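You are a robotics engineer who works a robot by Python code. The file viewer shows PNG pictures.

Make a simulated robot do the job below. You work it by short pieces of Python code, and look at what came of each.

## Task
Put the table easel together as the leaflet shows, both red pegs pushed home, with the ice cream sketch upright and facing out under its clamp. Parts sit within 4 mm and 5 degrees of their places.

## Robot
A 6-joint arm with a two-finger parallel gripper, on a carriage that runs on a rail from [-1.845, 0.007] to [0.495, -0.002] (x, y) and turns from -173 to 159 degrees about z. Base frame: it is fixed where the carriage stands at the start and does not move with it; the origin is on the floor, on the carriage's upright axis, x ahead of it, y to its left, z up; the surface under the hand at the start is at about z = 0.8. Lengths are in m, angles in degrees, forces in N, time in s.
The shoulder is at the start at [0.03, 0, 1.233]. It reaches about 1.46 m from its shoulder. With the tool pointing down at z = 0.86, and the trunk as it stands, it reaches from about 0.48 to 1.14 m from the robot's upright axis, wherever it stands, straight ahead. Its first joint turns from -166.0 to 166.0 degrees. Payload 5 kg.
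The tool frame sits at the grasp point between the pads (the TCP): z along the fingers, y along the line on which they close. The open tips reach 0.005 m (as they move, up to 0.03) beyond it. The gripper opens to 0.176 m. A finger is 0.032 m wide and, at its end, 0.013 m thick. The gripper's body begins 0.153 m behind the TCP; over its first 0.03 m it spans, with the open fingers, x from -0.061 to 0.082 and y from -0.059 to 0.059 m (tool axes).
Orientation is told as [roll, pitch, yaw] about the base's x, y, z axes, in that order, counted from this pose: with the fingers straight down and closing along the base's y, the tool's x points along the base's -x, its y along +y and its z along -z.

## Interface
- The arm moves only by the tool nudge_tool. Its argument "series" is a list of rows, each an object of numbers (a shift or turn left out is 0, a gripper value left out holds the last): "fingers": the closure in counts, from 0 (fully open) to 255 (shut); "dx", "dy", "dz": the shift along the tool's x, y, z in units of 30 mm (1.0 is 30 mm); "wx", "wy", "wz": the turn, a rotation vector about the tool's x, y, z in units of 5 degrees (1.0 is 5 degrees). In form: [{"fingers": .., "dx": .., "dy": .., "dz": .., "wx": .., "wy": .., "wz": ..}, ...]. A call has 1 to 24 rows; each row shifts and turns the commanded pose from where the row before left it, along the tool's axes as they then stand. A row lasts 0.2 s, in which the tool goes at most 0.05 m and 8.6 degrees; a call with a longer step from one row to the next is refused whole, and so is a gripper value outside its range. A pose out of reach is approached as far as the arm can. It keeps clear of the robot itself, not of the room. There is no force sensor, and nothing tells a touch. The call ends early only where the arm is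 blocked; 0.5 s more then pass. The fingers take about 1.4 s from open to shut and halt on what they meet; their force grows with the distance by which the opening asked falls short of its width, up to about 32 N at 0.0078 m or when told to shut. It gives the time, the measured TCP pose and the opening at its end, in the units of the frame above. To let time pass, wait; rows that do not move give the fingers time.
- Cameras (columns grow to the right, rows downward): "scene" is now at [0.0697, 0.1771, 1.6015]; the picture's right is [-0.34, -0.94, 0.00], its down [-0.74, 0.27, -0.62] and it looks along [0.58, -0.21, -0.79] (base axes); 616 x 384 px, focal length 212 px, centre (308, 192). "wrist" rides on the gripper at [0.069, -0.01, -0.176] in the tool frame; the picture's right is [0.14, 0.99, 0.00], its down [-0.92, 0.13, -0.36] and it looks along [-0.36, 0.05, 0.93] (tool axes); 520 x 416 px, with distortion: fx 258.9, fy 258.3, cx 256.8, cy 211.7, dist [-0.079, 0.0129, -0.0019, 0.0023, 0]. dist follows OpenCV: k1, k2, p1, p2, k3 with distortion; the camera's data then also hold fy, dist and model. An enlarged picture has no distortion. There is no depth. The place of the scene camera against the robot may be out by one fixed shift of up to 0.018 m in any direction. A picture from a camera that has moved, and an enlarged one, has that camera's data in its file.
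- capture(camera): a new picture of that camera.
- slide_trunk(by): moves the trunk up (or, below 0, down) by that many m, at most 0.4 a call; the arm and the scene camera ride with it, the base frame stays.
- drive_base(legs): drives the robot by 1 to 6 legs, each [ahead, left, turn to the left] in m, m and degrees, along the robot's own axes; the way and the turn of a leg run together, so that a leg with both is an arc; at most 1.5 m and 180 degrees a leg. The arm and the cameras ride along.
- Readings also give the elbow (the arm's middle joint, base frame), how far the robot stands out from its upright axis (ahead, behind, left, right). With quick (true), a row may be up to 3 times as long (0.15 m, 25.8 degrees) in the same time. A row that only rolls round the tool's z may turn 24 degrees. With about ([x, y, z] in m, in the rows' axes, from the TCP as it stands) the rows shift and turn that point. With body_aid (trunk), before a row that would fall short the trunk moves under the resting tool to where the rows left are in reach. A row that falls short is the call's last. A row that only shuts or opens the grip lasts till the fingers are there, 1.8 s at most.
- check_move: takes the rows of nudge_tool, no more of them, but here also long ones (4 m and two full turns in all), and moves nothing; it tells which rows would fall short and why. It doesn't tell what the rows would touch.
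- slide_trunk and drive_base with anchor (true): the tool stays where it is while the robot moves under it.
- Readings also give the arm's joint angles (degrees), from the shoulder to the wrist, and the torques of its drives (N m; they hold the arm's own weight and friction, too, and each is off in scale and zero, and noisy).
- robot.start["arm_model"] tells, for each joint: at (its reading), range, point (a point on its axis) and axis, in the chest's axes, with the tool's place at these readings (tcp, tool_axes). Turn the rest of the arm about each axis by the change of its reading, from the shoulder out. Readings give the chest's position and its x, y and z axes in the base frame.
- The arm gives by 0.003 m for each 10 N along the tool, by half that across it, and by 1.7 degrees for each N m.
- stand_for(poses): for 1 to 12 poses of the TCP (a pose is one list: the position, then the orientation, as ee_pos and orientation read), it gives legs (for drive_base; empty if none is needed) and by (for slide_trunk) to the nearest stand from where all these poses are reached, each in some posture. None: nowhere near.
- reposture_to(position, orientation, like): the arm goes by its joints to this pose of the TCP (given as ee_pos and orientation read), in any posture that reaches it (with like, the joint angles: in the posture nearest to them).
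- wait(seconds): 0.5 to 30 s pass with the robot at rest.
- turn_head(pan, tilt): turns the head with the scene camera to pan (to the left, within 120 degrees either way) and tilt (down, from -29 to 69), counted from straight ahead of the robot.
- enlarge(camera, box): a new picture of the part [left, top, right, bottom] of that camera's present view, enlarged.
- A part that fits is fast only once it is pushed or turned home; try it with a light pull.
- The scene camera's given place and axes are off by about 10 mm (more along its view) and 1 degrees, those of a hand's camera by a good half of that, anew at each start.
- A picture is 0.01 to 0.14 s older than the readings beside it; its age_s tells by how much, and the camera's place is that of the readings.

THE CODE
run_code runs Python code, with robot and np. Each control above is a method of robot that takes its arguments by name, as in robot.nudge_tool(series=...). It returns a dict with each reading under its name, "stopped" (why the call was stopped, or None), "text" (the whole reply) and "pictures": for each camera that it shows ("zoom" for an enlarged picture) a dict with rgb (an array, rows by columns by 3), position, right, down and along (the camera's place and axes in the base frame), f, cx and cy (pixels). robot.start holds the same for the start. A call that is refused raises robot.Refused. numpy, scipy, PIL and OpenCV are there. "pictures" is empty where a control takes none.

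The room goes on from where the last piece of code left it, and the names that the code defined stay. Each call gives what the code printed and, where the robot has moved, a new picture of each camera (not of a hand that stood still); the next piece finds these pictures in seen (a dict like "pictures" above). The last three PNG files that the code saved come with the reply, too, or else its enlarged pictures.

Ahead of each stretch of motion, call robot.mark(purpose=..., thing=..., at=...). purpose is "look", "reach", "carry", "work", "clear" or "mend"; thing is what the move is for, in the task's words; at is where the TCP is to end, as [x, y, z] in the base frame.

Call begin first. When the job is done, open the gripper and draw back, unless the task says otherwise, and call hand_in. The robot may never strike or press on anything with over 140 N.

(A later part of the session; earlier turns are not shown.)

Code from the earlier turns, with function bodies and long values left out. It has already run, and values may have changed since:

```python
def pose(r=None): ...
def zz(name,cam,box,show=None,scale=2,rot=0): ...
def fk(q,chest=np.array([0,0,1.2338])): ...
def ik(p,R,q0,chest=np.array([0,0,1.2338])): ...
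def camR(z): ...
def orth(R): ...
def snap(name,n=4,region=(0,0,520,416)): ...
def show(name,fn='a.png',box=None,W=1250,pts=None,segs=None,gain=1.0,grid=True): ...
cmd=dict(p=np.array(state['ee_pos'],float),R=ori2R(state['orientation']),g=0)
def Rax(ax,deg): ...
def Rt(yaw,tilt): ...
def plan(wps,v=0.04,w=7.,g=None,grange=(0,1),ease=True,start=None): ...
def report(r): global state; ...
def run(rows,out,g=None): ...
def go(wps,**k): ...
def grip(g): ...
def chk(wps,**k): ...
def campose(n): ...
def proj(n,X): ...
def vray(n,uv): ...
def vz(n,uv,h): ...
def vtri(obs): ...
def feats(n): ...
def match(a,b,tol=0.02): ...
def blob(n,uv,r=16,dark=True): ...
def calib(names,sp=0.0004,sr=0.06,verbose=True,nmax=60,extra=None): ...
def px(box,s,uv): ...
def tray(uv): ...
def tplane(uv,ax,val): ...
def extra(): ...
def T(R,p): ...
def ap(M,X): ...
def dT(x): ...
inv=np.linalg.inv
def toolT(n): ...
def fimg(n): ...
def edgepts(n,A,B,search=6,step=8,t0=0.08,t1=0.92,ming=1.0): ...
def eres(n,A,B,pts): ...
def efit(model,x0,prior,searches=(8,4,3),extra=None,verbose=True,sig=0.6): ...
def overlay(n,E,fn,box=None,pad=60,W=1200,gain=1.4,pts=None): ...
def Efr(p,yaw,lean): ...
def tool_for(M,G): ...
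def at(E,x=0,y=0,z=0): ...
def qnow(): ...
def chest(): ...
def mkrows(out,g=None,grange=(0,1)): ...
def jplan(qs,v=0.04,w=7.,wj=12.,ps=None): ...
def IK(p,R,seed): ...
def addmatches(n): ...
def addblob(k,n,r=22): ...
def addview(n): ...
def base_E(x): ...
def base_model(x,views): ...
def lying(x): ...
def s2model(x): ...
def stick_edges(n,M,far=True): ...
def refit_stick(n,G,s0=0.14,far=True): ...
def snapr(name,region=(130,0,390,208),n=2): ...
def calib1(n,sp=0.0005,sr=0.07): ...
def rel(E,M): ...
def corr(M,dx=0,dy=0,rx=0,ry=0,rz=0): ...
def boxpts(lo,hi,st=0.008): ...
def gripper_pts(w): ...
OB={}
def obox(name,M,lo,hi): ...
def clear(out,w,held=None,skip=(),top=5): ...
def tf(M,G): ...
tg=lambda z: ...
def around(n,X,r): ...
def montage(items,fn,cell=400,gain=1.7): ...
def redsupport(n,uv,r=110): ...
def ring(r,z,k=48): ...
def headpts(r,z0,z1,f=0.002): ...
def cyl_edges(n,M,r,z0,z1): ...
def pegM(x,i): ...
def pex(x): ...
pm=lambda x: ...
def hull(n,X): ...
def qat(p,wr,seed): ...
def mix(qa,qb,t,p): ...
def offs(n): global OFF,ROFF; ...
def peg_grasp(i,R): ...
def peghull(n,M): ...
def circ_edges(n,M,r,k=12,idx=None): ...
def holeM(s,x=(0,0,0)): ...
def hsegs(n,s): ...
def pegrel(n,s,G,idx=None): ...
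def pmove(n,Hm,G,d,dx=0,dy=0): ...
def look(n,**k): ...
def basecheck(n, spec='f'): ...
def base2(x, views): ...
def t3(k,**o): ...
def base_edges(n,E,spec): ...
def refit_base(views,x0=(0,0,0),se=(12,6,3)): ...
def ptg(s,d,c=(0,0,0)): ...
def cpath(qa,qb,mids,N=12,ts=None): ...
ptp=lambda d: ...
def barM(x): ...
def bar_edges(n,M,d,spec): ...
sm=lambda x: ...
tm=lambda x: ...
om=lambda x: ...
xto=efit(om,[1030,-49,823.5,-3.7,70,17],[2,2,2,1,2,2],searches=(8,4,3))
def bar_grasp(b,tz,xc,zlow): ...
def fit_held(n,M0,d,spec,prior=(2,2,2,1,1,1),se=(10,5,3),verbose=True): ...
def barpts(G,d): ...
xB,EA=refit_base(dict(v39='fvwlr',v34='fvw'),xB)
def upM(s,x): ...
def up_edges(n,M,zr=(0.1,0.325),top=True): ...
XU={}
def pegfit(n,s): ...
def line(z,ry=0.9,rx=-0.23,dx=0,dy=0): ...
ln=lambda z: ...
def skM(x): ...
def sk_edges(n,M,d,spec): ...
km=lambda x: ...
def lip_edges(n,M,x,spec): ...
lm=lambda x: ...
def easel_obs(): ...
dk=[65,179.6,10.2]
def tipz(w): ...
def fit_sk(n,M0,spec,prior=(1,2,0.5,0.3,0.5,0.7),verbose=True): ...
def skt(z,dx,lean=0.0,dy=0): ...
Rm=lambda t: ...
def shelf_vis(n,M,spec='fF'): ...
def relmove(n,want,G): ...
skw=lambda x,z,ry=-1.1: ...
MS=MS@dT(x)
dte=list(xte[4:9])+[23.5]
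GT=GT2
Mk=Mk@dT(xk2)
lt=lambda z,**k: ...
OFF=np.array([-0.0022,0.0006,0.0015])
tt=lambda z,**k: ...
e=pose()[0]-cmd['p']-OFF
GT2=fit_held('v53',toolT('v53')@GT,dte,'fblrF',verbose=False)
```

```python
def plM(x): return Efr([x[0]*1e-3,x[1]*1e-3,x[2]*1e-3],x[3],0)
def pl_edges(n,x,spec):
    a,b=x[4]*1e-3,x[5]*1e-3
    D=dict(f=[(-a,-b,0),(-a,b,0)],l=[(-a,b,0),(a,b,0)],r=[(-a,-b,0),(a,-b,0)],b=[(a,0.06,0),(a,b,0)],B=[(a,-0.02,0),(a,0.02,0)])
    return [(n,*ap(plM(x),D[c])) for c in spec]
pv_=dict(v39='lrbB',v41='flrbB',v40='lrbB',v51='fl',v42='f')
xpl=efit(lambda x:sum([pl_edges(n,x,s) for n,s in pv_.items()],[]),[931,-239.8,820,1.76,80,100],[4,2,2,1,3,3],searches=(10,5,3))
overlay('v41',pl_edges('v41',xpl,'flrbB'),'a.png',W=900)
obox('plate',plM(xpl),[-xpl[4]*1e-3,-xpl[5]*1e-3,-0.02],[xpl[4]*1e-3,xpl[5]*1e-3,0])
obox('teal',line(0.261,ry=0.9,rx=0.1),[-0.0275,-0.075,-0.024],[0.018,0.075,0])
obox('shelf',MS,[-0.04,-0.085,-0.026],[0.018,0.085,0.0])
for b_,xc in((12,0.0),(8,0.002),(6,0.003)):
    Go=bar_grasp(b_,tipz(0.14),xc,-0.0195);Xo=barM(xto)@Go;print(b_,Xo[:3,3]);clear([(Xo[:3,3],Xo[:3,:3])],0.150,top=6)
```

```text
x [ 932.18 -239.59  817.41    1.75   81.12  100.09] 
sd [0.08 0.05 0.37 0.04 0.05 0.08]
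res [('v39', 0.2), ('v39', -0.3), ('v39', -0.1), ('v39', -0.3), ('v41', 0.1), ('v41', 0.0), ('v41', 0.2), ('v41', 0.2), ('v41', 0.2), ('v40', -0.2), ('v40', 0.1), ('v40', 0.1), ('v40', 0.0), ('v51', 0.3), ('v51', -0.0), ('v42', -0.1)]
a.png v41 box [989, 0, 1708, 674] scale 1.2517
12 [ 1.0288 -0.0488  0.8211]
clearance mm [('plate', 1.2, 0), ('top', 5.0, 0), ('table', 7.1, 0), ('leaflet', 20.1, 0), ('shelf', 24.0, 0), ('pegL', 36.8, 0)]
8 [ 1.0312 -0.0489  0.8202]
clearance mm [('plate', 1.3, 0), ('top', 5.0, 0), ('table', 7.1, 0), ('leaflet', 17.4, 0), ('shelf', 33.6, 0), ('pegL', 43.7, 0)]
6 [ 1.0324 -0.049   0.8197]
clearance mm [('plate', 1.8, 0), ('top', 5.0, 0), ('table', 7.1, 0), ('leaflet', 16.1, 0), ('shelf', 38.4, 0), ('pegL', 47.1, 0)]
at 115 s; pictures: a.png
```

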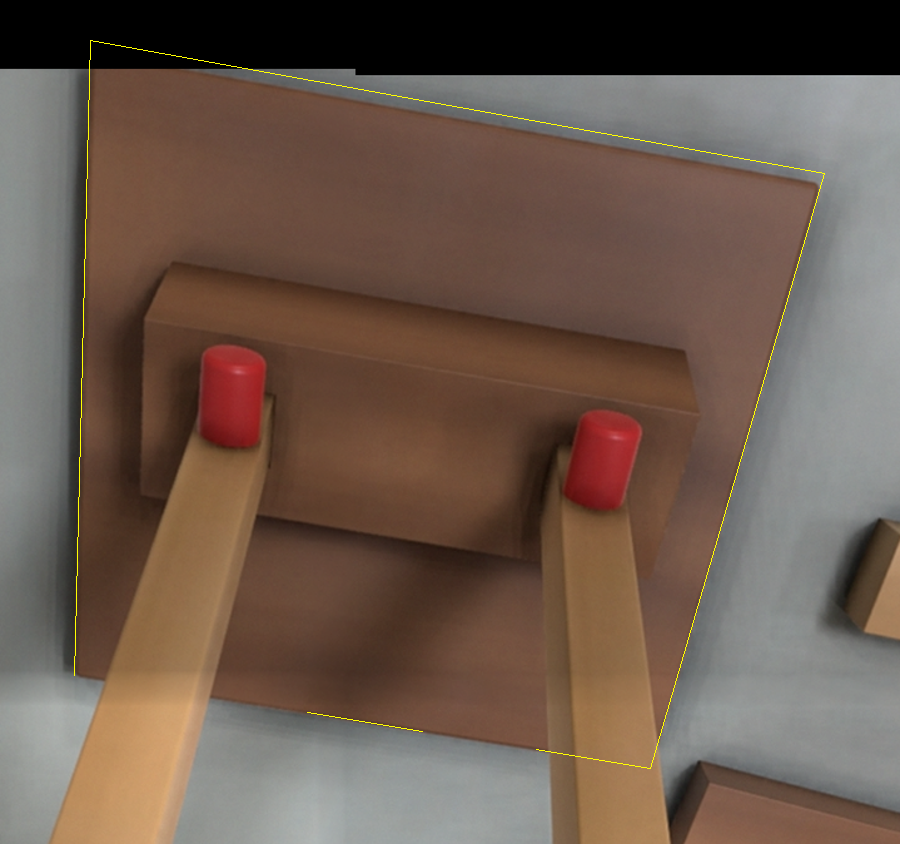

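```python
Go=bar_grasp(4,tipz(0.14),0.005,-0.018);Xo=barM(xto)@T(np.eye(3),[0,0.0005,0])@Go;print(Xo[:3,3]);clear([(Xo[:3,3],Xo[:3,:3])],0.149,top=6)
q0=qnow();p0=cmd['p'].copy()
qb1=IK(p0+EA[:3,:3]@[-0.012,0,0.028],cmd['R'],q0);qb=IK(p0+EA[:3,:3]@[-0.05,0.01,0.05],cmd['R'],q0)
preo=Xo[:3,3]+[-0.002,0.004,0.05];qp=IK(preo,Xo[:3,:3],[3,62,0,70,0,45,0]);qg=IK(Xo[:3,3],Xo[:3,:3],qp);print(qb,qp,qg)
qs=[qb1,qb]+cpath(qb,qp,[(0.925,-0.11,1.165),(0.96,-0.025,1.08),(1.015,-0.025,0.96)],N=12)
out,Qs=jplan(qs,w=7,wj=10);print(np.array([p for p,R in out]).T)
for k in range(len(out)): clear(out[k:k+1],float(np.interp(k,[4,9],[0.165,0.149])),top=2)
```

```text
[ 1.0347 -0.0486  0.8207]
clearance mm [('top', 4.0, 0), ('plate', 4.1, 0), ('table', 8.3, 0), ('leaflet', 14.5, 0), ('shelf', 43.9, 0), ('pegL', 52.0, 0)]
[ 14.8726  42.3938   0.      75.2013   1.9103  57.641  -17.4425] [ 2.5351 63.3709  0.     68.7024 -0.0952 43.933   1.0124] [ 2.763  66.6991  0.     67.6264 -0.0754 41.6805  0.7729]
[[ 0.9717  0.9586  0.932   0.9285  0.9256  0.9254  0.9307  0.9405  0.9532  0.9686  0.9854  1.0018  1.0151  1.0244  1.0312  1.0327]
 [-0.2401 -0.2369 -0.219  -0.1818 -0.1446 -0.1075 -0.0743 -0.0469 -0.0287 -0.0248 -0.025  -0.025  -0.025  -0.0284 -0.038  -0.0446]
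 [ 1.1322  1.1647  1.1739  1.1721  1.1693  1.1647  1.1488  1.1255  1.0954  1.0618  1.0284  0.9947  0.9597  0.9236  0.8881  0.8707]]
clearance mm [('teal', 6.5, 0), ('upL', 23.6, 0)]
clearance mm [('upR', 26.0, 0), ('upL', 29.3, 0)]
clearance mm [('upR', 37.5, 0), ('teal', 45.8, 0)]
clearance mm [('upR', 37.1, 0), ('teal', 44.0, 0)]
clearance mm [('teal', 41.3, 0), ('upL', 44.9, 0)]
clearance mm [('upL', 32.6, 0), ('teal', 35.4, 0)]
clearance mm [('teal', 17.9, 0), ('upL', 27.6, 0)]
clearance mm [('teal', 27.6, 0), ('upL', 32.8, 0)]
clearance mm [('teal', 30.7, 0), ('sketch', 41.8, 0)]
clearance mm [('teal', 27.2, 0), ('upL', 40.8, 0)]
clearance mm [('teal', 21.6, 0), ('sketch', 30.4, 0)]
clearance mm [('teal', 23.6, 0), ('sketch', 34.6, 0)]
clearance mm [('teal', 41.6, 0), ('upL', 42.9, 0)]
clearance mm [('upL', 47.6, 0), ('sketch', 55.8, 0)]
clearance mm [('upL', 49.1, 0), ('shelf', 50.8, 0)]
clearance mm [('top', 34.7, 0), ('leaflet', 41.3, 0)]
at 115 s; pictures: none, as the robot has not moved
```

```python
qb=IK(p0+EA[:3,:3]@[-0.055,0.008,0.05],cmd['R'],q0)
qs=[qb1,qb]+cpath(qb,qp,[(0.912,-0.10,1.165),(0.95,-0.008,1.08),(1.012,-0.018,0.96)],N=12)
out,Qs=jplan(qs,w=7,wj=10);clear(out[2:8],0.16);clear(out[8:],0.149)
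robot.mark(purpose='clear',thing='teal clamp',at=list(fk(qb)[0]))
r=grip(18)
robot.mark(purpose='reach',thing='top bar',at=list(Xo[:3,3]))
r=run(mkrows(out,g=40,grange=(0.25,0.5)),out)
dto=[9.5,48,xto[4],xto[5],xto[5],23.7]
look('v55');show('v55','a.png',segs=[proj('v55',e[1:]) for e in bar_edges('v55',barM(xto),dto,'fblrF')+pl_edges('v55',xpl,'lb')],gain=1.3)
print(rel(Xo,toolT('v55')))
```

```text
clearance mm [('teal', 25.2, 4), ('upL', 41.7, 4), ('upR', 43.0, 0), ('sketch', 44.6, 4), ('lip', 188.4, 5)]
clearance mm [('teal', 34.1, 3), ('top', 34.7, 7), ('leaflet', 41.3, 7), ('plate', 41.4, 7), ('sketch', 43.4, 3)]
t 115.4 stopped None pos [ 0.9762 -0.2408  1.1142] ori [0.0, -5.2, 1.4] grip 0.1642
  err mm [-0.8356 -0.726  -0.0799] deg [-0.19 -0.16 -0.22] q [14.7, 48.1, 0.0, 70.7, 1.8, 56.2, -17.1] tq [-2.83, -100.44, -3.88, -20.71, 0.64, 0.35, 0.05] chest [0.0003, 0.0001, 1.2338]
t 119.0 stopped None pos [ 1.0329 -0.0413  0.8705] ori [0.1, -3.9, -3.5] grip 0.1488
  err mm [ 0.243   3.349  -0.1578] deg [ 0.11  0.09 -0.01] q [2.5, 63.4, 0.0, 68.6, 0.1, 44.2, 1.0] tq [-2.47, -108.02, -3.0, -18.68, 0.49, 0.31, 0.12] chest [0.0001, 0.0001, 1.2339]
v55 corr [-0.49  0.11 -0.64  0.07  0.18 -0.08] sd [0.03 0.02 0.05 0.01 0.03 0.01] vs cmd mm [ 0.09  3.47 -0.44] deg [ 0.15  0.22 -0.06]
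a.png v55 box [0, 0, 2500, 2000] scale 0.5
(array([ -1.1 ,   7.34, -49.61]), array([-0.14,  0.23,  0.07]))
at 119 s; pictures: scene, wrist, a.png
```

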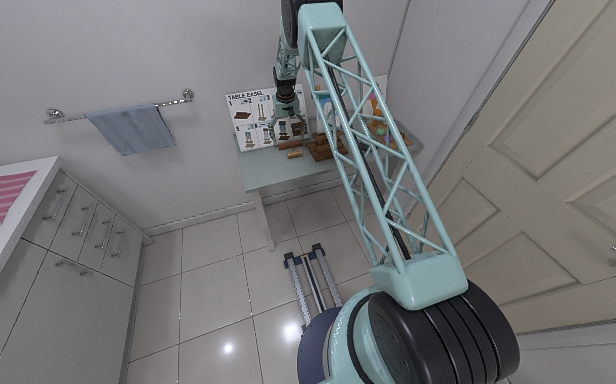

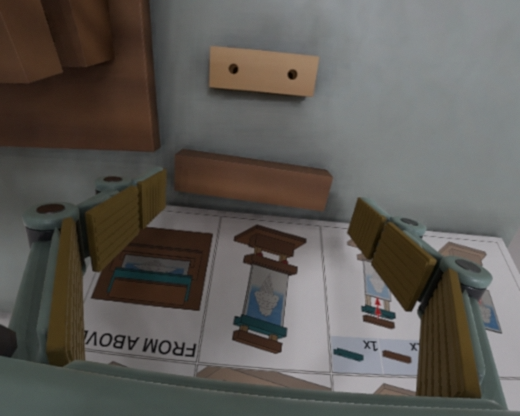

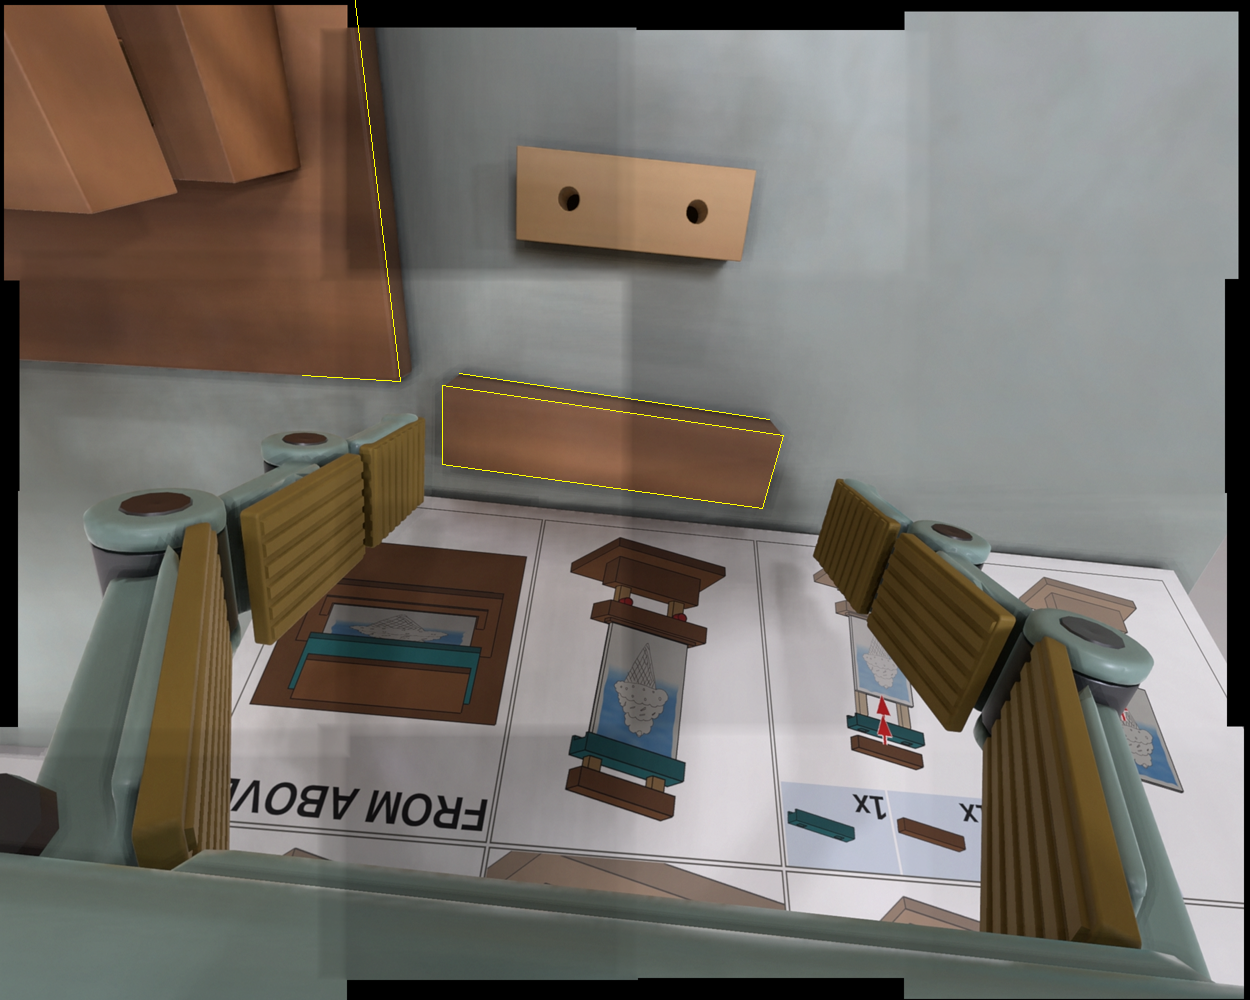

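```python
OFF=np.array([-0.0008,0.0012,0.0005])
r=go([(Xo[:3,3]+[0,0,0.035]-OFF,Xo[:3,:3]),(Xo[:3,3]+[0,0,0.022]-OFF,Xo[:3,:3])],v=0.012)
look('v56');e=rel(Xo,toolT('v56'));print(e)
if abs(e[0][1])<2.2:
    OFF=OFF+[0,0.6*e[0][1]*1e-3,0]
    r=go([(Xo[:3,3]-OFF,Xo[:3,:3])],v=0.01)
    look('v57');print(rel(Xo,toolT('v57')))
    overlay('v57',bar_edges('v57',barM(xto),dto,'fblrF'),'a.png',pad=250,gain=1.6)
```

```text
t 120.2 stopped None pos [ 1.0344 -0.0502  0.8425] ori [0.1, -4.2, -3.4] grip 0.1483
  err mm [-1.057  -0.351   0.3422] deg [ 0.09 -0.21  0.09] q [2.9, 65.3, 0.0, 67.9, 0.0, 42.8, 0.7] tq [-2.29, -110.55, -3.95, -18.94, 0.53, 0.46, -0.04] chest [0.0003, -0.0, 1.2338]
v56 corr [ 1.2   0.23  0.34  0.09 -0.   -0.04] sd [0.03 0.01 0.04 0.01 0.02 0.01] vs cmd mm [-0.21  0.54  0.62] deg [ 0.02 -0.02 -0.04]
(array([ -2.18,  -0.62, -22.02]), array([-0.02, -0.01,  0.04]))
t 121.5 stopped None pos [ 1.0337 -0.0491  0.8213] ori [0.0, -4.2, -3.4] grip 0.1488
  err mm [-1.757   0.377   1.1422] deg [-0.01 -0.2   0.08] q [2.8, 66.5, 0.0, 67.8, 0.0, 41.5, 0.7] tq [-2.39, -109.92, -2.54, -18.65, 0.49, 0.39, 0.08] chest [0.0002, 0.0001, 1.2338]
v57 corr [ 0.27 -0.45 -0.55  0.03  0.09 -0.1 ] sd [0.03 0.01 0.04 0.01 0.03 0.01] vs cmd mm [-1.1   0.44  0.92] deg [ 0.   -0.12 -0.04]
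(array([ 0.25, -0.4 , -0.44]), array([-0.01, -0.12,  0.04]))
a.png v57 box [591, 548, 1942, 1383] scale 0.8882
at 121 s; pictures: scene, wrist, a.png
```

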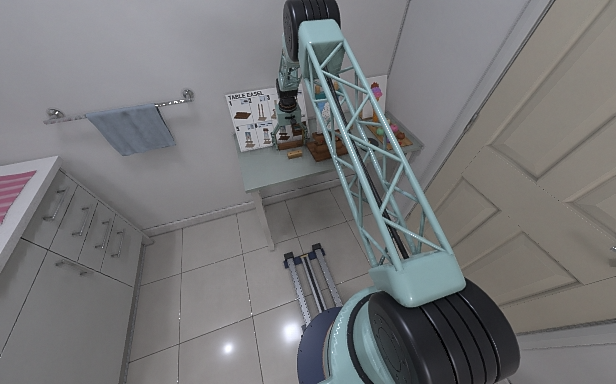

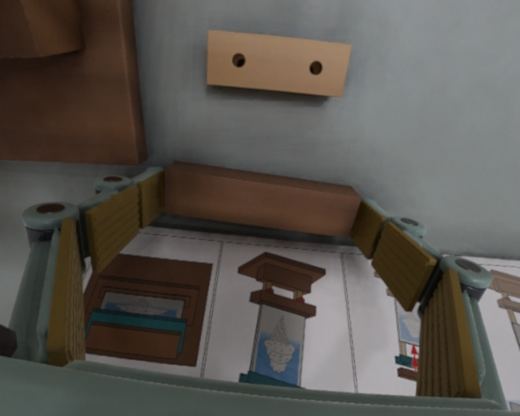

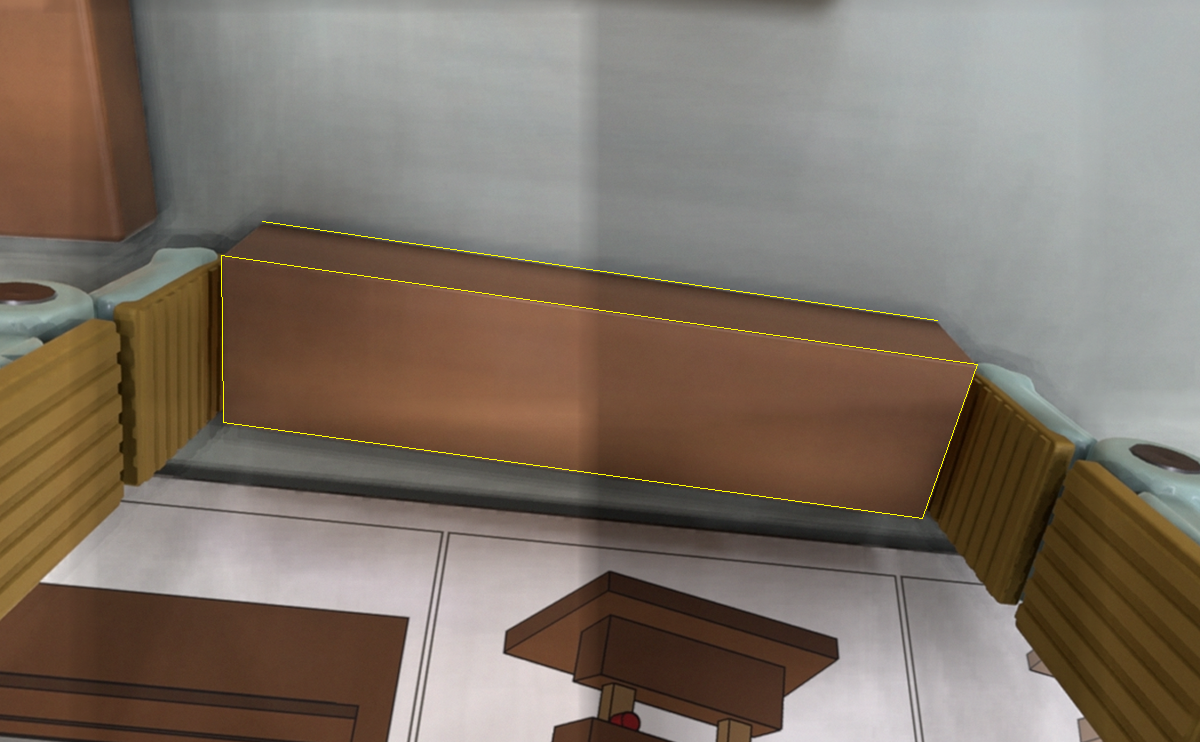

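```python
r=grip(100)
look('v58')
GO=fit_held('v58',barM(xto),dto,'fblrF',prior=(2,2,0.3,0.2,0.3,1));print(GO)
overlay('v58',bar_edges('v58',toolT('v58')@GO,dto,'fblrF'),'a.png',pad=120,gain=1.6)
OB.pop('top',None)
OFF=np.array([-0.0015,0.0,0.001])
q0=qnow();q1=IK(cmd['p']+[-0.002,0.006,0.05],cmd['R'],q0)
qv=IK(*tf(lt(0.365,dx=0.002,dy=0.06),GO),[11,50,0,45,0,85,-10]);qh=IK(*tf(lt(0.324),GO),qv);print(q1,qv,qh)
qs=[q1]+cpath(q1,qv,[(1.022,-0.012,1.0),(1.015,-0.01,1.13),(1.008,-0.075,1.208)])
out,Qs=jplan(qs,w=7,wj=10);print(np.array([p for p,R in out]).T)
clear(out[1:],0.14);clear(out[1:],0.14,held=barpts(GO,dto))
print(robot.check_move(series=mkrows(out))['text'])
```

```text
t 122.2 stopped None pos [ 1.0337 -0.049   0.8209] ori [0.0, -4.2, -3.4] grip 0.1398
  err mm [-1.757   0.477   0.7422] deg [-0.01 -0.2   0.08] q [2.8, 66.5, 0.0, 67.9, 0.0, 41.5, 0.7] tq [-2.73, -109.88, -3.01, -19.02, 0.55, 0.41, 0.17] chest [0.0003, 0.0001, 1.2338]
v58 corr [ 0.24 -0.5  -0.04  0.03  0.07 -0.1 ] sd [0.03 0.01 0.04 0.01 0.02 0.01] vs cmd mm [-1.14  0.49  1.07] deg [-0.   -0.13 -0.04]
x [ 0.14  0.04 -0.17 -0.03  0.07  0.02] 
sd [0.06 0.1  0.12 0.18 0.15 0.09]
res [('v58', 0.0), ('v58', -0.1), ('v58', -1.3), ('v58', -0.1), ('v58', 0.1)]
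[[-0.9973  0.0011 -0.0732  0.004 ]
 [ 0.0011  1.      0.0007 -0.0001]
 [ 0.0732  0.0006 -0.9973 -0.0025]
 [ 0.      0.      0.      1.    ]]
a.png v58 box [722, 679, 1811, 1252] scale 1.1019
[ 2.4649 63.4547  0.     68.5612 -0.1021 43.9904  1.0874] [  9.8362  57.7009   0.      37.6102  -1.4403  93.0097 -11.4705] [ 13.1608  58.463    0.      40.7479  -1.9168  89.015  -14.6534]
[[ 1.0346  1.0335  1.0294  1.0261  1.0231  1.0207  1.0188  1.0169  1.0147  1.0116  1.009   1.0079  1.0088  1.0106  1.0118]
 [-0.0483 -0.0422 -0.0295 -0.0192 -0.0133 -0.0113 -0.0107 -0.0102 -0.0104 -0.0242 -0.05   -0.0846 -0.1222 -0.1598 -0.1785]
 [ 0.8389  0.876   0.9112  0.9472  0.9843  1.0218  1.0594  1.097   1.1346  1.1692  1.1963  1.2105  1.2129  1.2146  1.2147]]
clearance mm [('teal', 40.9, 4), ('leaflet', 42.1, 0), ('plate', 45.5, 0), ('shelf', 49.1, 0), ('upL', 49.8, 10)]
clearance mm [('leaflet', 41.8, 0), ('upL', 43.9, 11), ('plate', 45.6, 0), ('upR', 53.4, 13), ('table', 54.4, 0)]
every row is in reach
at 122 s; pictures: scene, wrist, a.png
```

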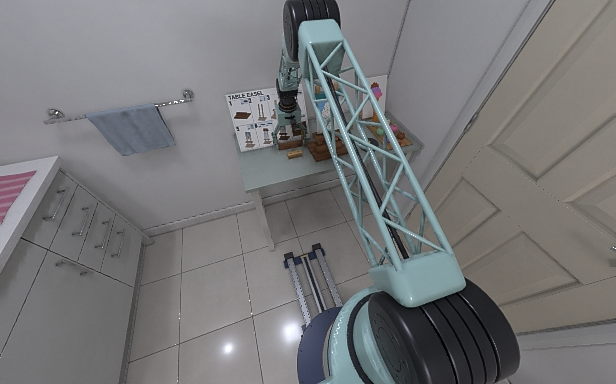

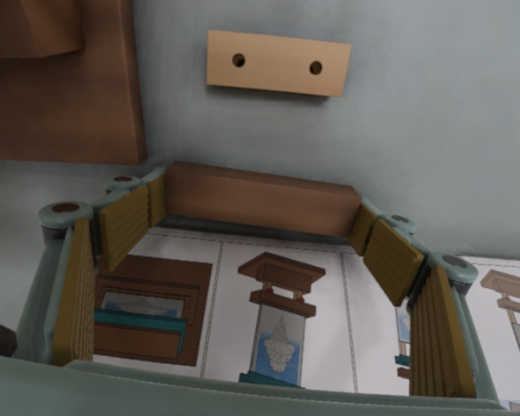

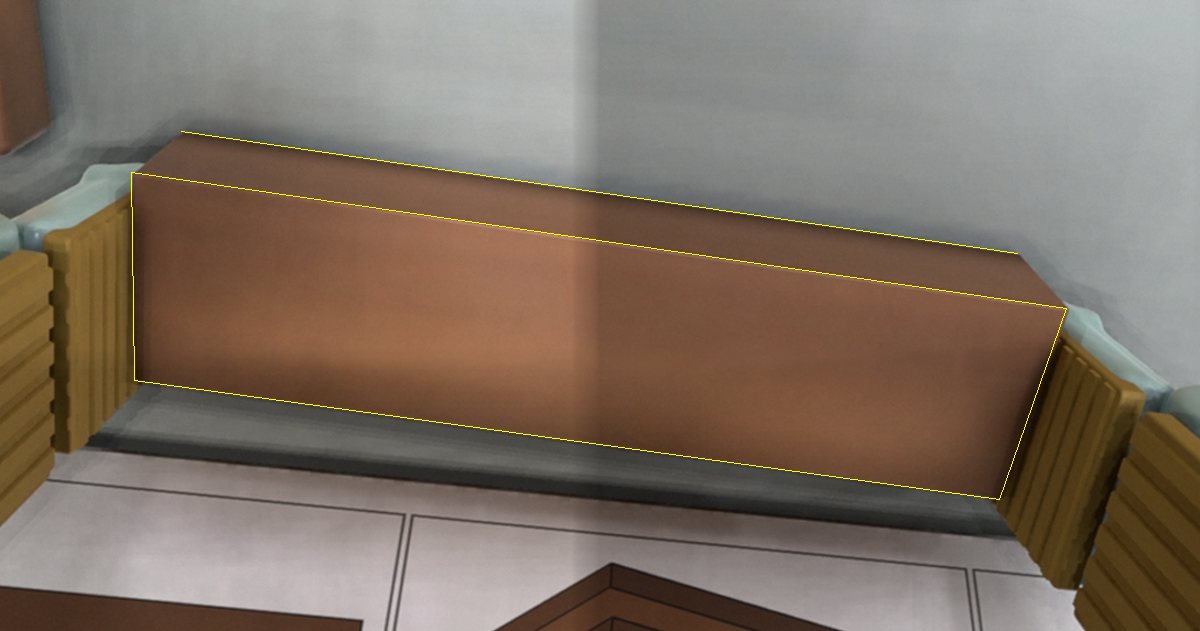

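```python
robot.mark(purpose='carry',thing='top bar',at=[float(x) for x in out[-1][0]])
r=run(mkrows(out),out)
look('v59')
n='v59'
M=toolT(n)@GO
print(rel(lt(0.365),M))
show(n,'a.png')
```

```text
t 125.8 stopped None pos [ 1.0104 -0.1785  1.2148] ori [0.2, 8.2, 1.7] grip 0.1398
  err mm [-1.4007  0.045   0.1059] deg [-0.04 -0.24  0.03] q [9.8, 57.2, 0.0, 38.7, -1.5, 92.3, -11.6] tq [-2.56, -109.06, -3.2, -22.5, 0.68, 0.81, -0.1] chest [0.0003, -0.0, 1.2338]
v59 corr [-0.39  1.11  0.16  0.09  0.07 -0.09] sd [0.06 0.04 0.05 0.01 0.01 0.01] vs cmd mm [-2.51  2.03 -0.23] deg [-0.03 -0.13  0.1 ]
(array([ 1.34, 62.05, -1.42]), array([-0.05, -0.13,  0.09]))
a.png v59 box [0, 0, 2500, 2000] scale 0.5
at 126 s; pictures: scene, wrist, a.png
```

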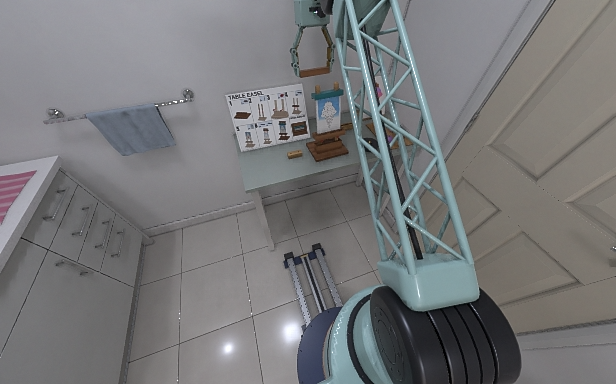

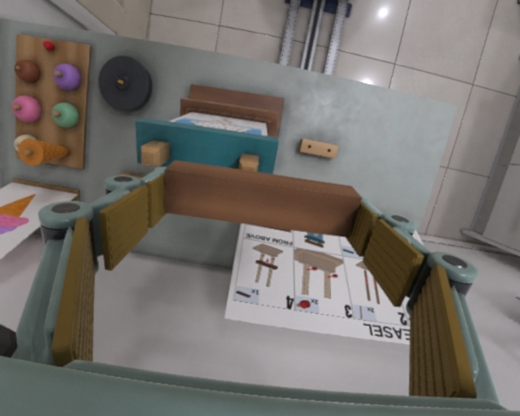

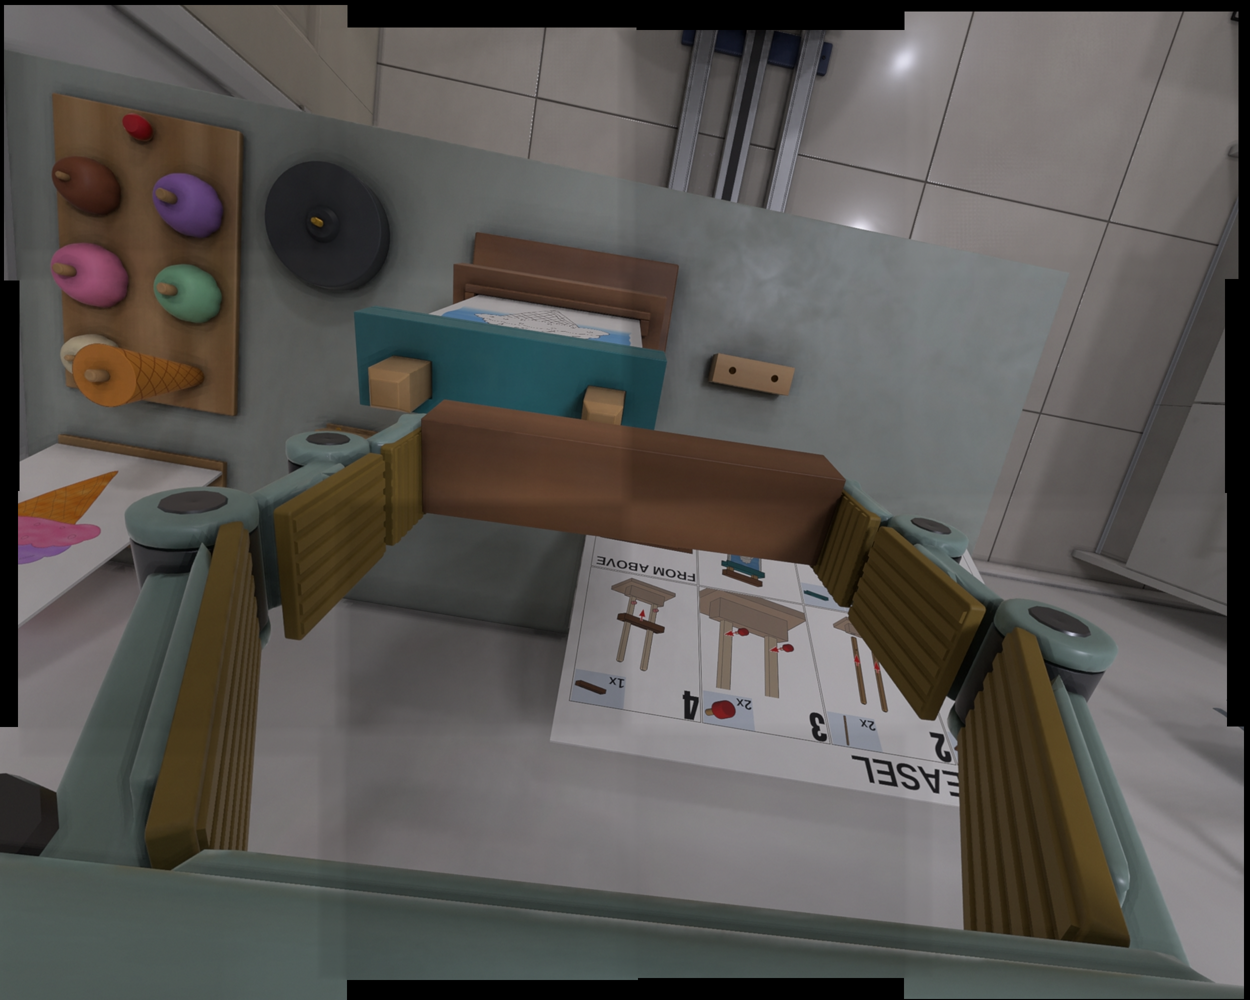

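```python
n='v59'
G2=fit_held(n,toolT(n)@GO,dto,'fblrF')
print('slip',rel(GO,G2))
XU={}
for s in(1,-1):
    XU[s]=efit(lambda x:up_edges(n,upM(s,x),zr=(0.305,0.327)),[0.2,0.87],[1,1],searches=(18,8,4))
    print(s,(ap(inv(EA)@upM(s,XU[s]),[0,0,0.335])*1000).round(2))
E=up_edges(n,upM(1,XU[1]),zr=(0.305,0.327))+up_edges(n,upM(-1,XU[-1]),zr=(0.305,0.327))
overlay(n,E,'a.png')
overlay(n,bar_edges(n,toolT(n)@G2,dto,'fblrF'),'b.png')
print((ap(inv(EA)@lt(0.295),[0,0,0])*1000).round(2))
```

```text
x [-0.28 -0.31  1.69  1.92  0.74  0.56] 
sd [0.06 0.25 0.12 0.49 0.19 0.19]
res [('v59', 0.3), ('v59', -0.9), ('v59', -0.2), ('v59', 0.3), ('v59', 0.0)]
slip (array([-0.28, -0.31,  1.69]), array([1.92, 0.74, 0.56]))
x [0.14 0.92] 
sd [0.02 0.01]
res [('v59', 0.7), ('v59', -1.3), ('v59', 1.9), ('v59', -0.3)]
1 [[  5.04  47.23 294.96]]
x [0.11 0.85] 
sd [0.03 0.01]
res [('v59', 1.1), ('v59', -0.6), ('v59', 1.5), ('v59', -0.3)]
-1 [[  4.66 -48.58 294.96]]
a.png v59 box [680, 655, 1307, 891] scale 1.9139
b.png v59 box [780, 739, 1758, 1199] scale 1.227
[[  4.78  -1.21 294.96]]
at 126 s; pictures: a.png, b.png
```

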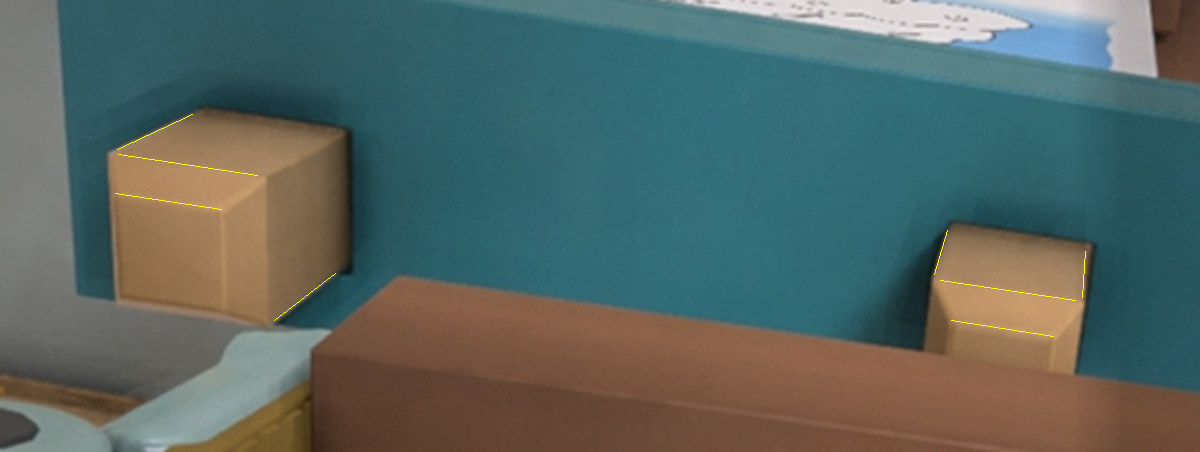

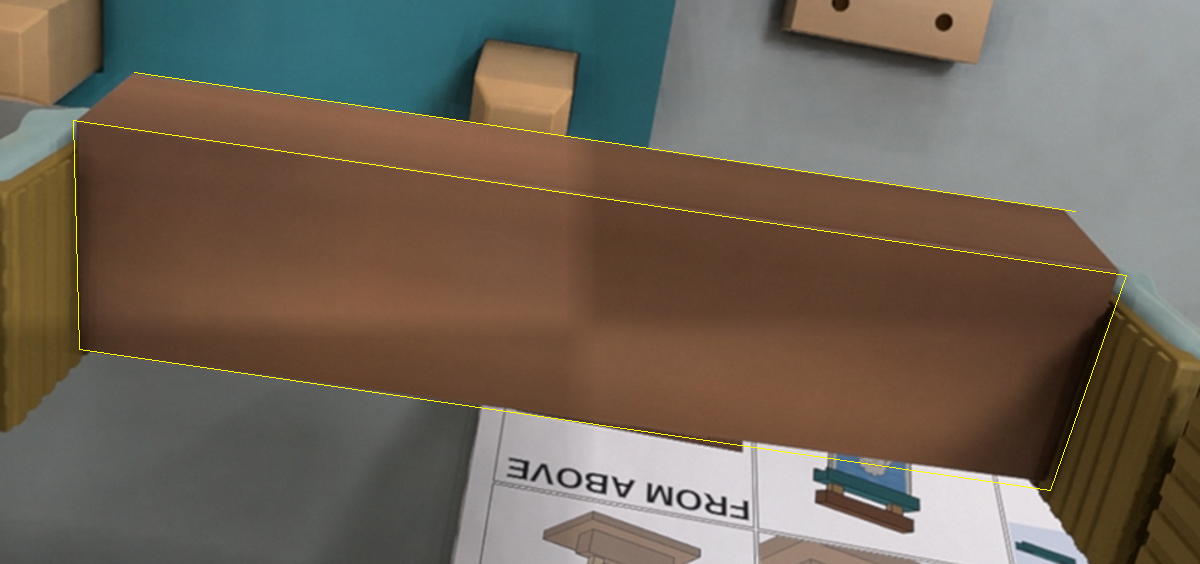

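```python
overlay(n,bar_edges(n,toolT(n)@GO,dto,'fblrF'),'a.png')
G2=fit_held(n,toolT(n)@GO,dto,'fblrF',se=(4,3))
print('slip',rel(GO,G2))
G3=fit_held(n,toolT(n)@GO,dto,'fbrF',se=(4,3),prior=(2,.3,2,1,1,1))
print('slip',rel(GO,G3))
overlay(n,bar_edges(n,toolT(n)@G2,dto,'fblrF'),'b.png')
```

```text
a.png v59 box [782, 739, 1751, 1192] scale 1.2384
x [ 0.18 -0.18  0.38  0.62  0.93  0.17] 
sd [0.06 0.23 0.12 0.46 0.18 0.17]
res [('v59', 0.2), ('v59', -1.0), ('v59', -0.1), ('v59', 0.2), ('v59', 0.1)]
slip (array([ 0.18, -0.18,  0.38]), array([0.62, 0.93, 0.17]))
x [ 0.61 -0.16 -0.83 -0.45  1.07 -0.2 ] 
sd [0.13 0.17 0.32 0.37 0.18 0.16]
res [('v59', 0.1), ('v59', -0.2), ('v59', 0.1), ('v59', -0.0)]
slip (array([ 0.61, -0.16, -0.83]), array([-0.45,  1.07, -0.2 ]))
b.png v59 box [781, 738, 1752, 1195] scale 1.2358
at 126 s; pictures: a.png, b.png
```

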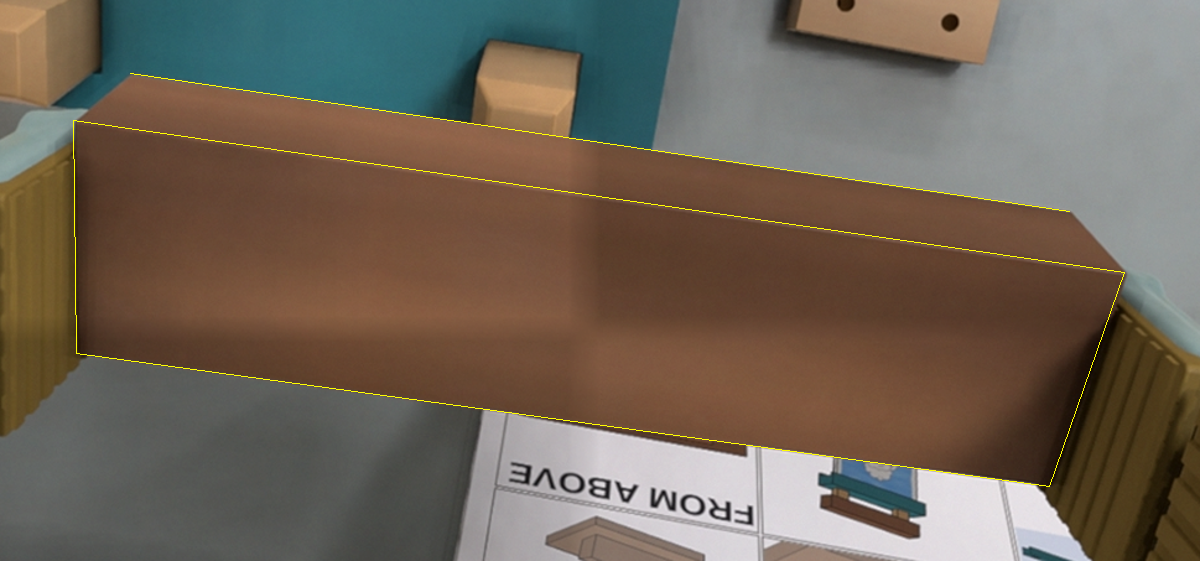

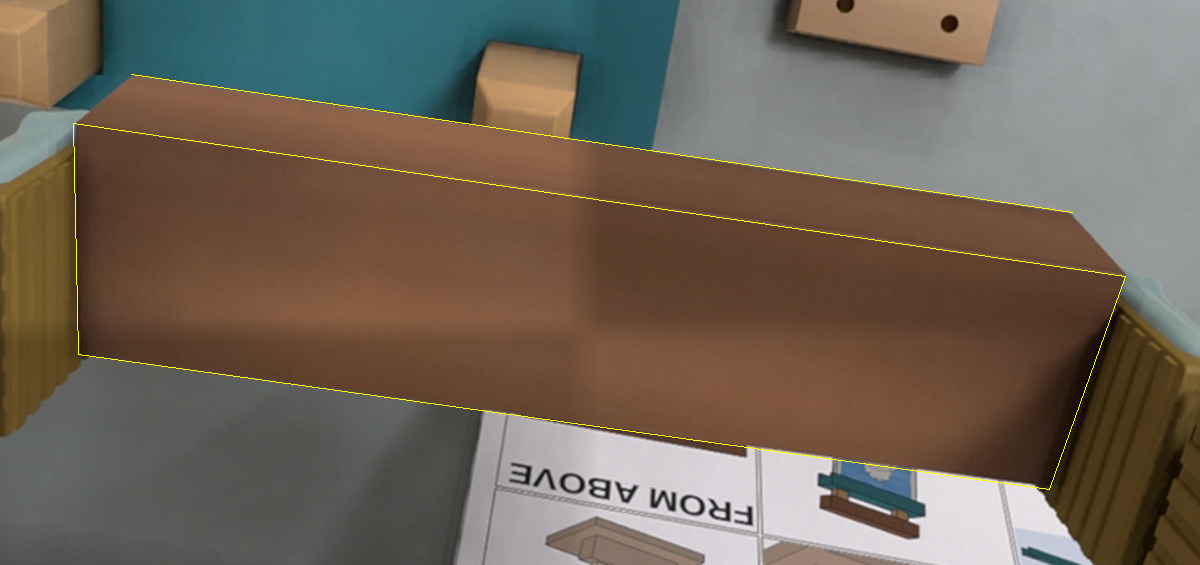

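```python
OFF=np.array([-0.002,0.0005,0.0005])
w1=tf(lt(0.345,dy=0.012),GO);w2=tf(lt(0.333,dy=0.001),GO);w3=tf(lt(0.325,dy=0.0003),GO)
robot.mark(purpose='carry',thing='top bar',at=[float(x) for x in w3[0]])
r=go([w1,w2,w3],v=0.016)
look('v60');n='v60'
print(rel(lt(0.325),toolT(n)@GO))
show(n,'a.png',box=(600,500,2000,1400))
zz('s','scene',[295,50,375,165],'b.png')
```

```text
t 127.5 stopped None pos [ 1.0017 -0.2381  1.1772] ori [0.3, 8.4, 1.9] grip 0.1398
  err mm [-1.6875  0.7932  0.8239] deg [ 0.06 -0.03  0.21] q [13.2, 58.2, 0.0, 41.0, -1.8, 88.9, -14.8] tq [-1.88, -109.65, -3.28, -23.4, 0.5, 0.86, 0.15] chest [0.0002, 0.0001, 1.2338]
v60 corr [ 0.08  0.09 -1.17  0.    0.13 -0.06] sd [0.05 0.04 0.04 0.   0.01 0.01] vs cmd mm [-1.74  0.86  0.13] deg [ 0.1  -0.06  0.11]
(array([ 0.34,  0.64, -0.3 ]), array([ 0.08, -0.06,  0.13]))
a.png v60 box [600, 500, 2000, 1400] scale 0.8929
at 127 s; pictures: scene, wrist, a.png, b.png
```

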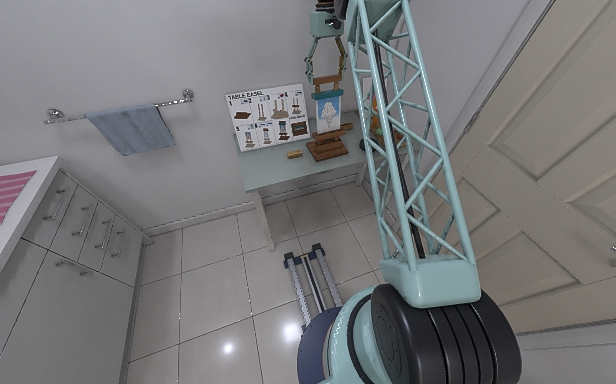

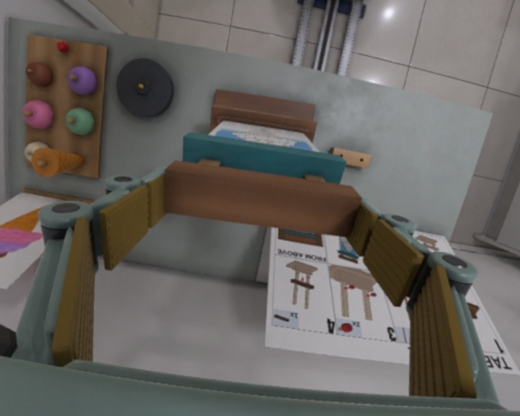

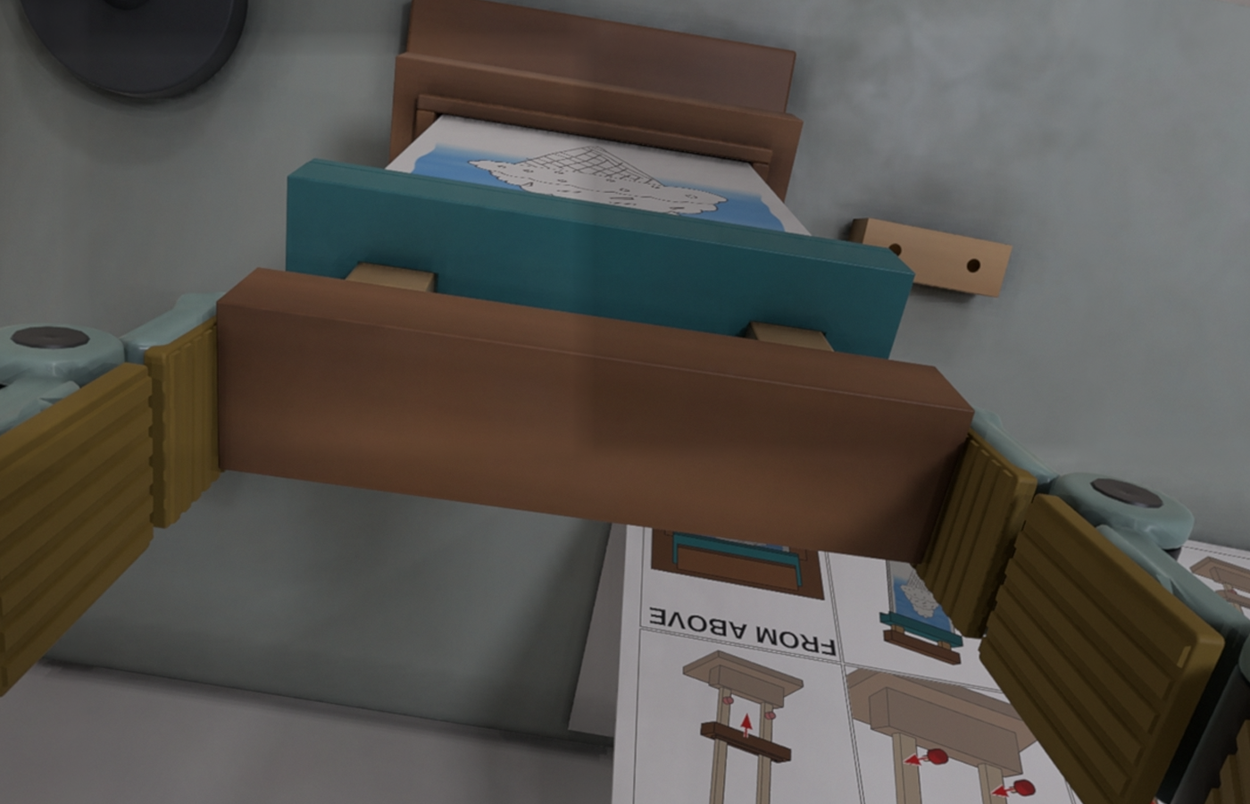

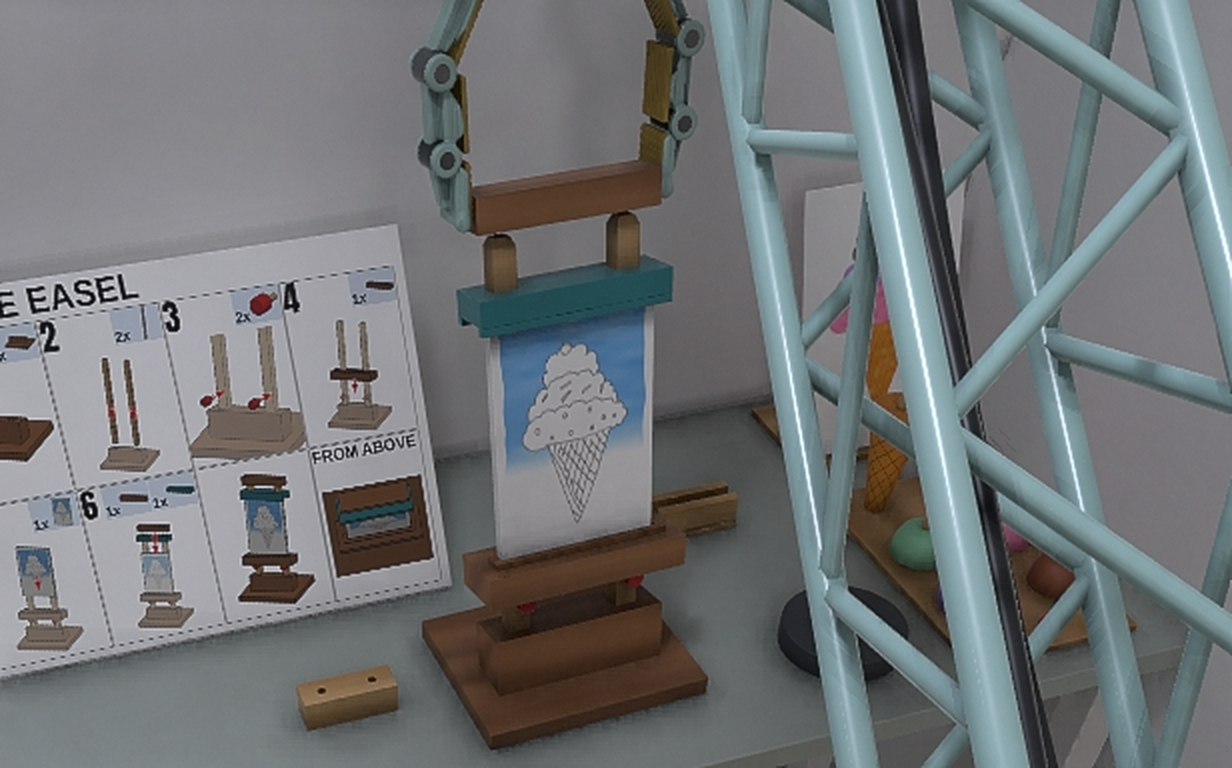

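```python
ax=lt(0.3)[:3,2]
p0=cmd['p'].copy()
pt=p0-ax*0.014
robot.mark(purpose='work',thing='top bar',at=[float(x) for x in pt])
r=go([(pt,None)],v=0.003)
look('v61');n='v61'
print(rel(lt(0.311),toolT(n)@GO))
G2=fit_held(n,toolT(n)@GO,dto,'fblrF',se=(4,3));print('slip',rel(GO,G2))
zz('s','scene',[300,60,360,110],'b.png')
```

```text
t 128.9 stopped None pos [ 0.9981 -0.2387  1.1638] ori [0.3, 8.5, 1.9] grip 0.1398
  err mm [-2.2254  0.2336  1.0848] deg [0.05 0.07 0.21] q [13.3, 58.1, 0.0, 42.9, -1.8, 87.2, -14.8] tq [-2.41, -111.27, -2.63, -23.28, 0.46, 0.83, 0.16] chest [0.0003, 0.0001, 1.2338]
v61 corr [ 0.34 -0.05  0.41 -0.04 -0.07 -0.04] sd [0.04 0.04 0.03 0.01 0.01 0.01] vs cmd mm [-0.63  0.29  1.27] deg [ 0.1  -0.09  0.05]
(array([1.16, 0.04, 1.04]), array([ 0.08, -0.09,  0.07]))
x [ 0.17 -0.17  0.37  0.63  1.08  0.21] 
sd [0.06 0.23 0.12 0.45 0.18 0.17]
res [('v61', 0.2), ('v61', -1.1), ('v61', -0.1), ('v61', 0.2), ('v61', 0.2)]
slip (array([ 0.17, -0.17,  0.37]), array([0.63, 1.08, 0.21]))
at 129 s; pictures: scene, wrist, b.png
```

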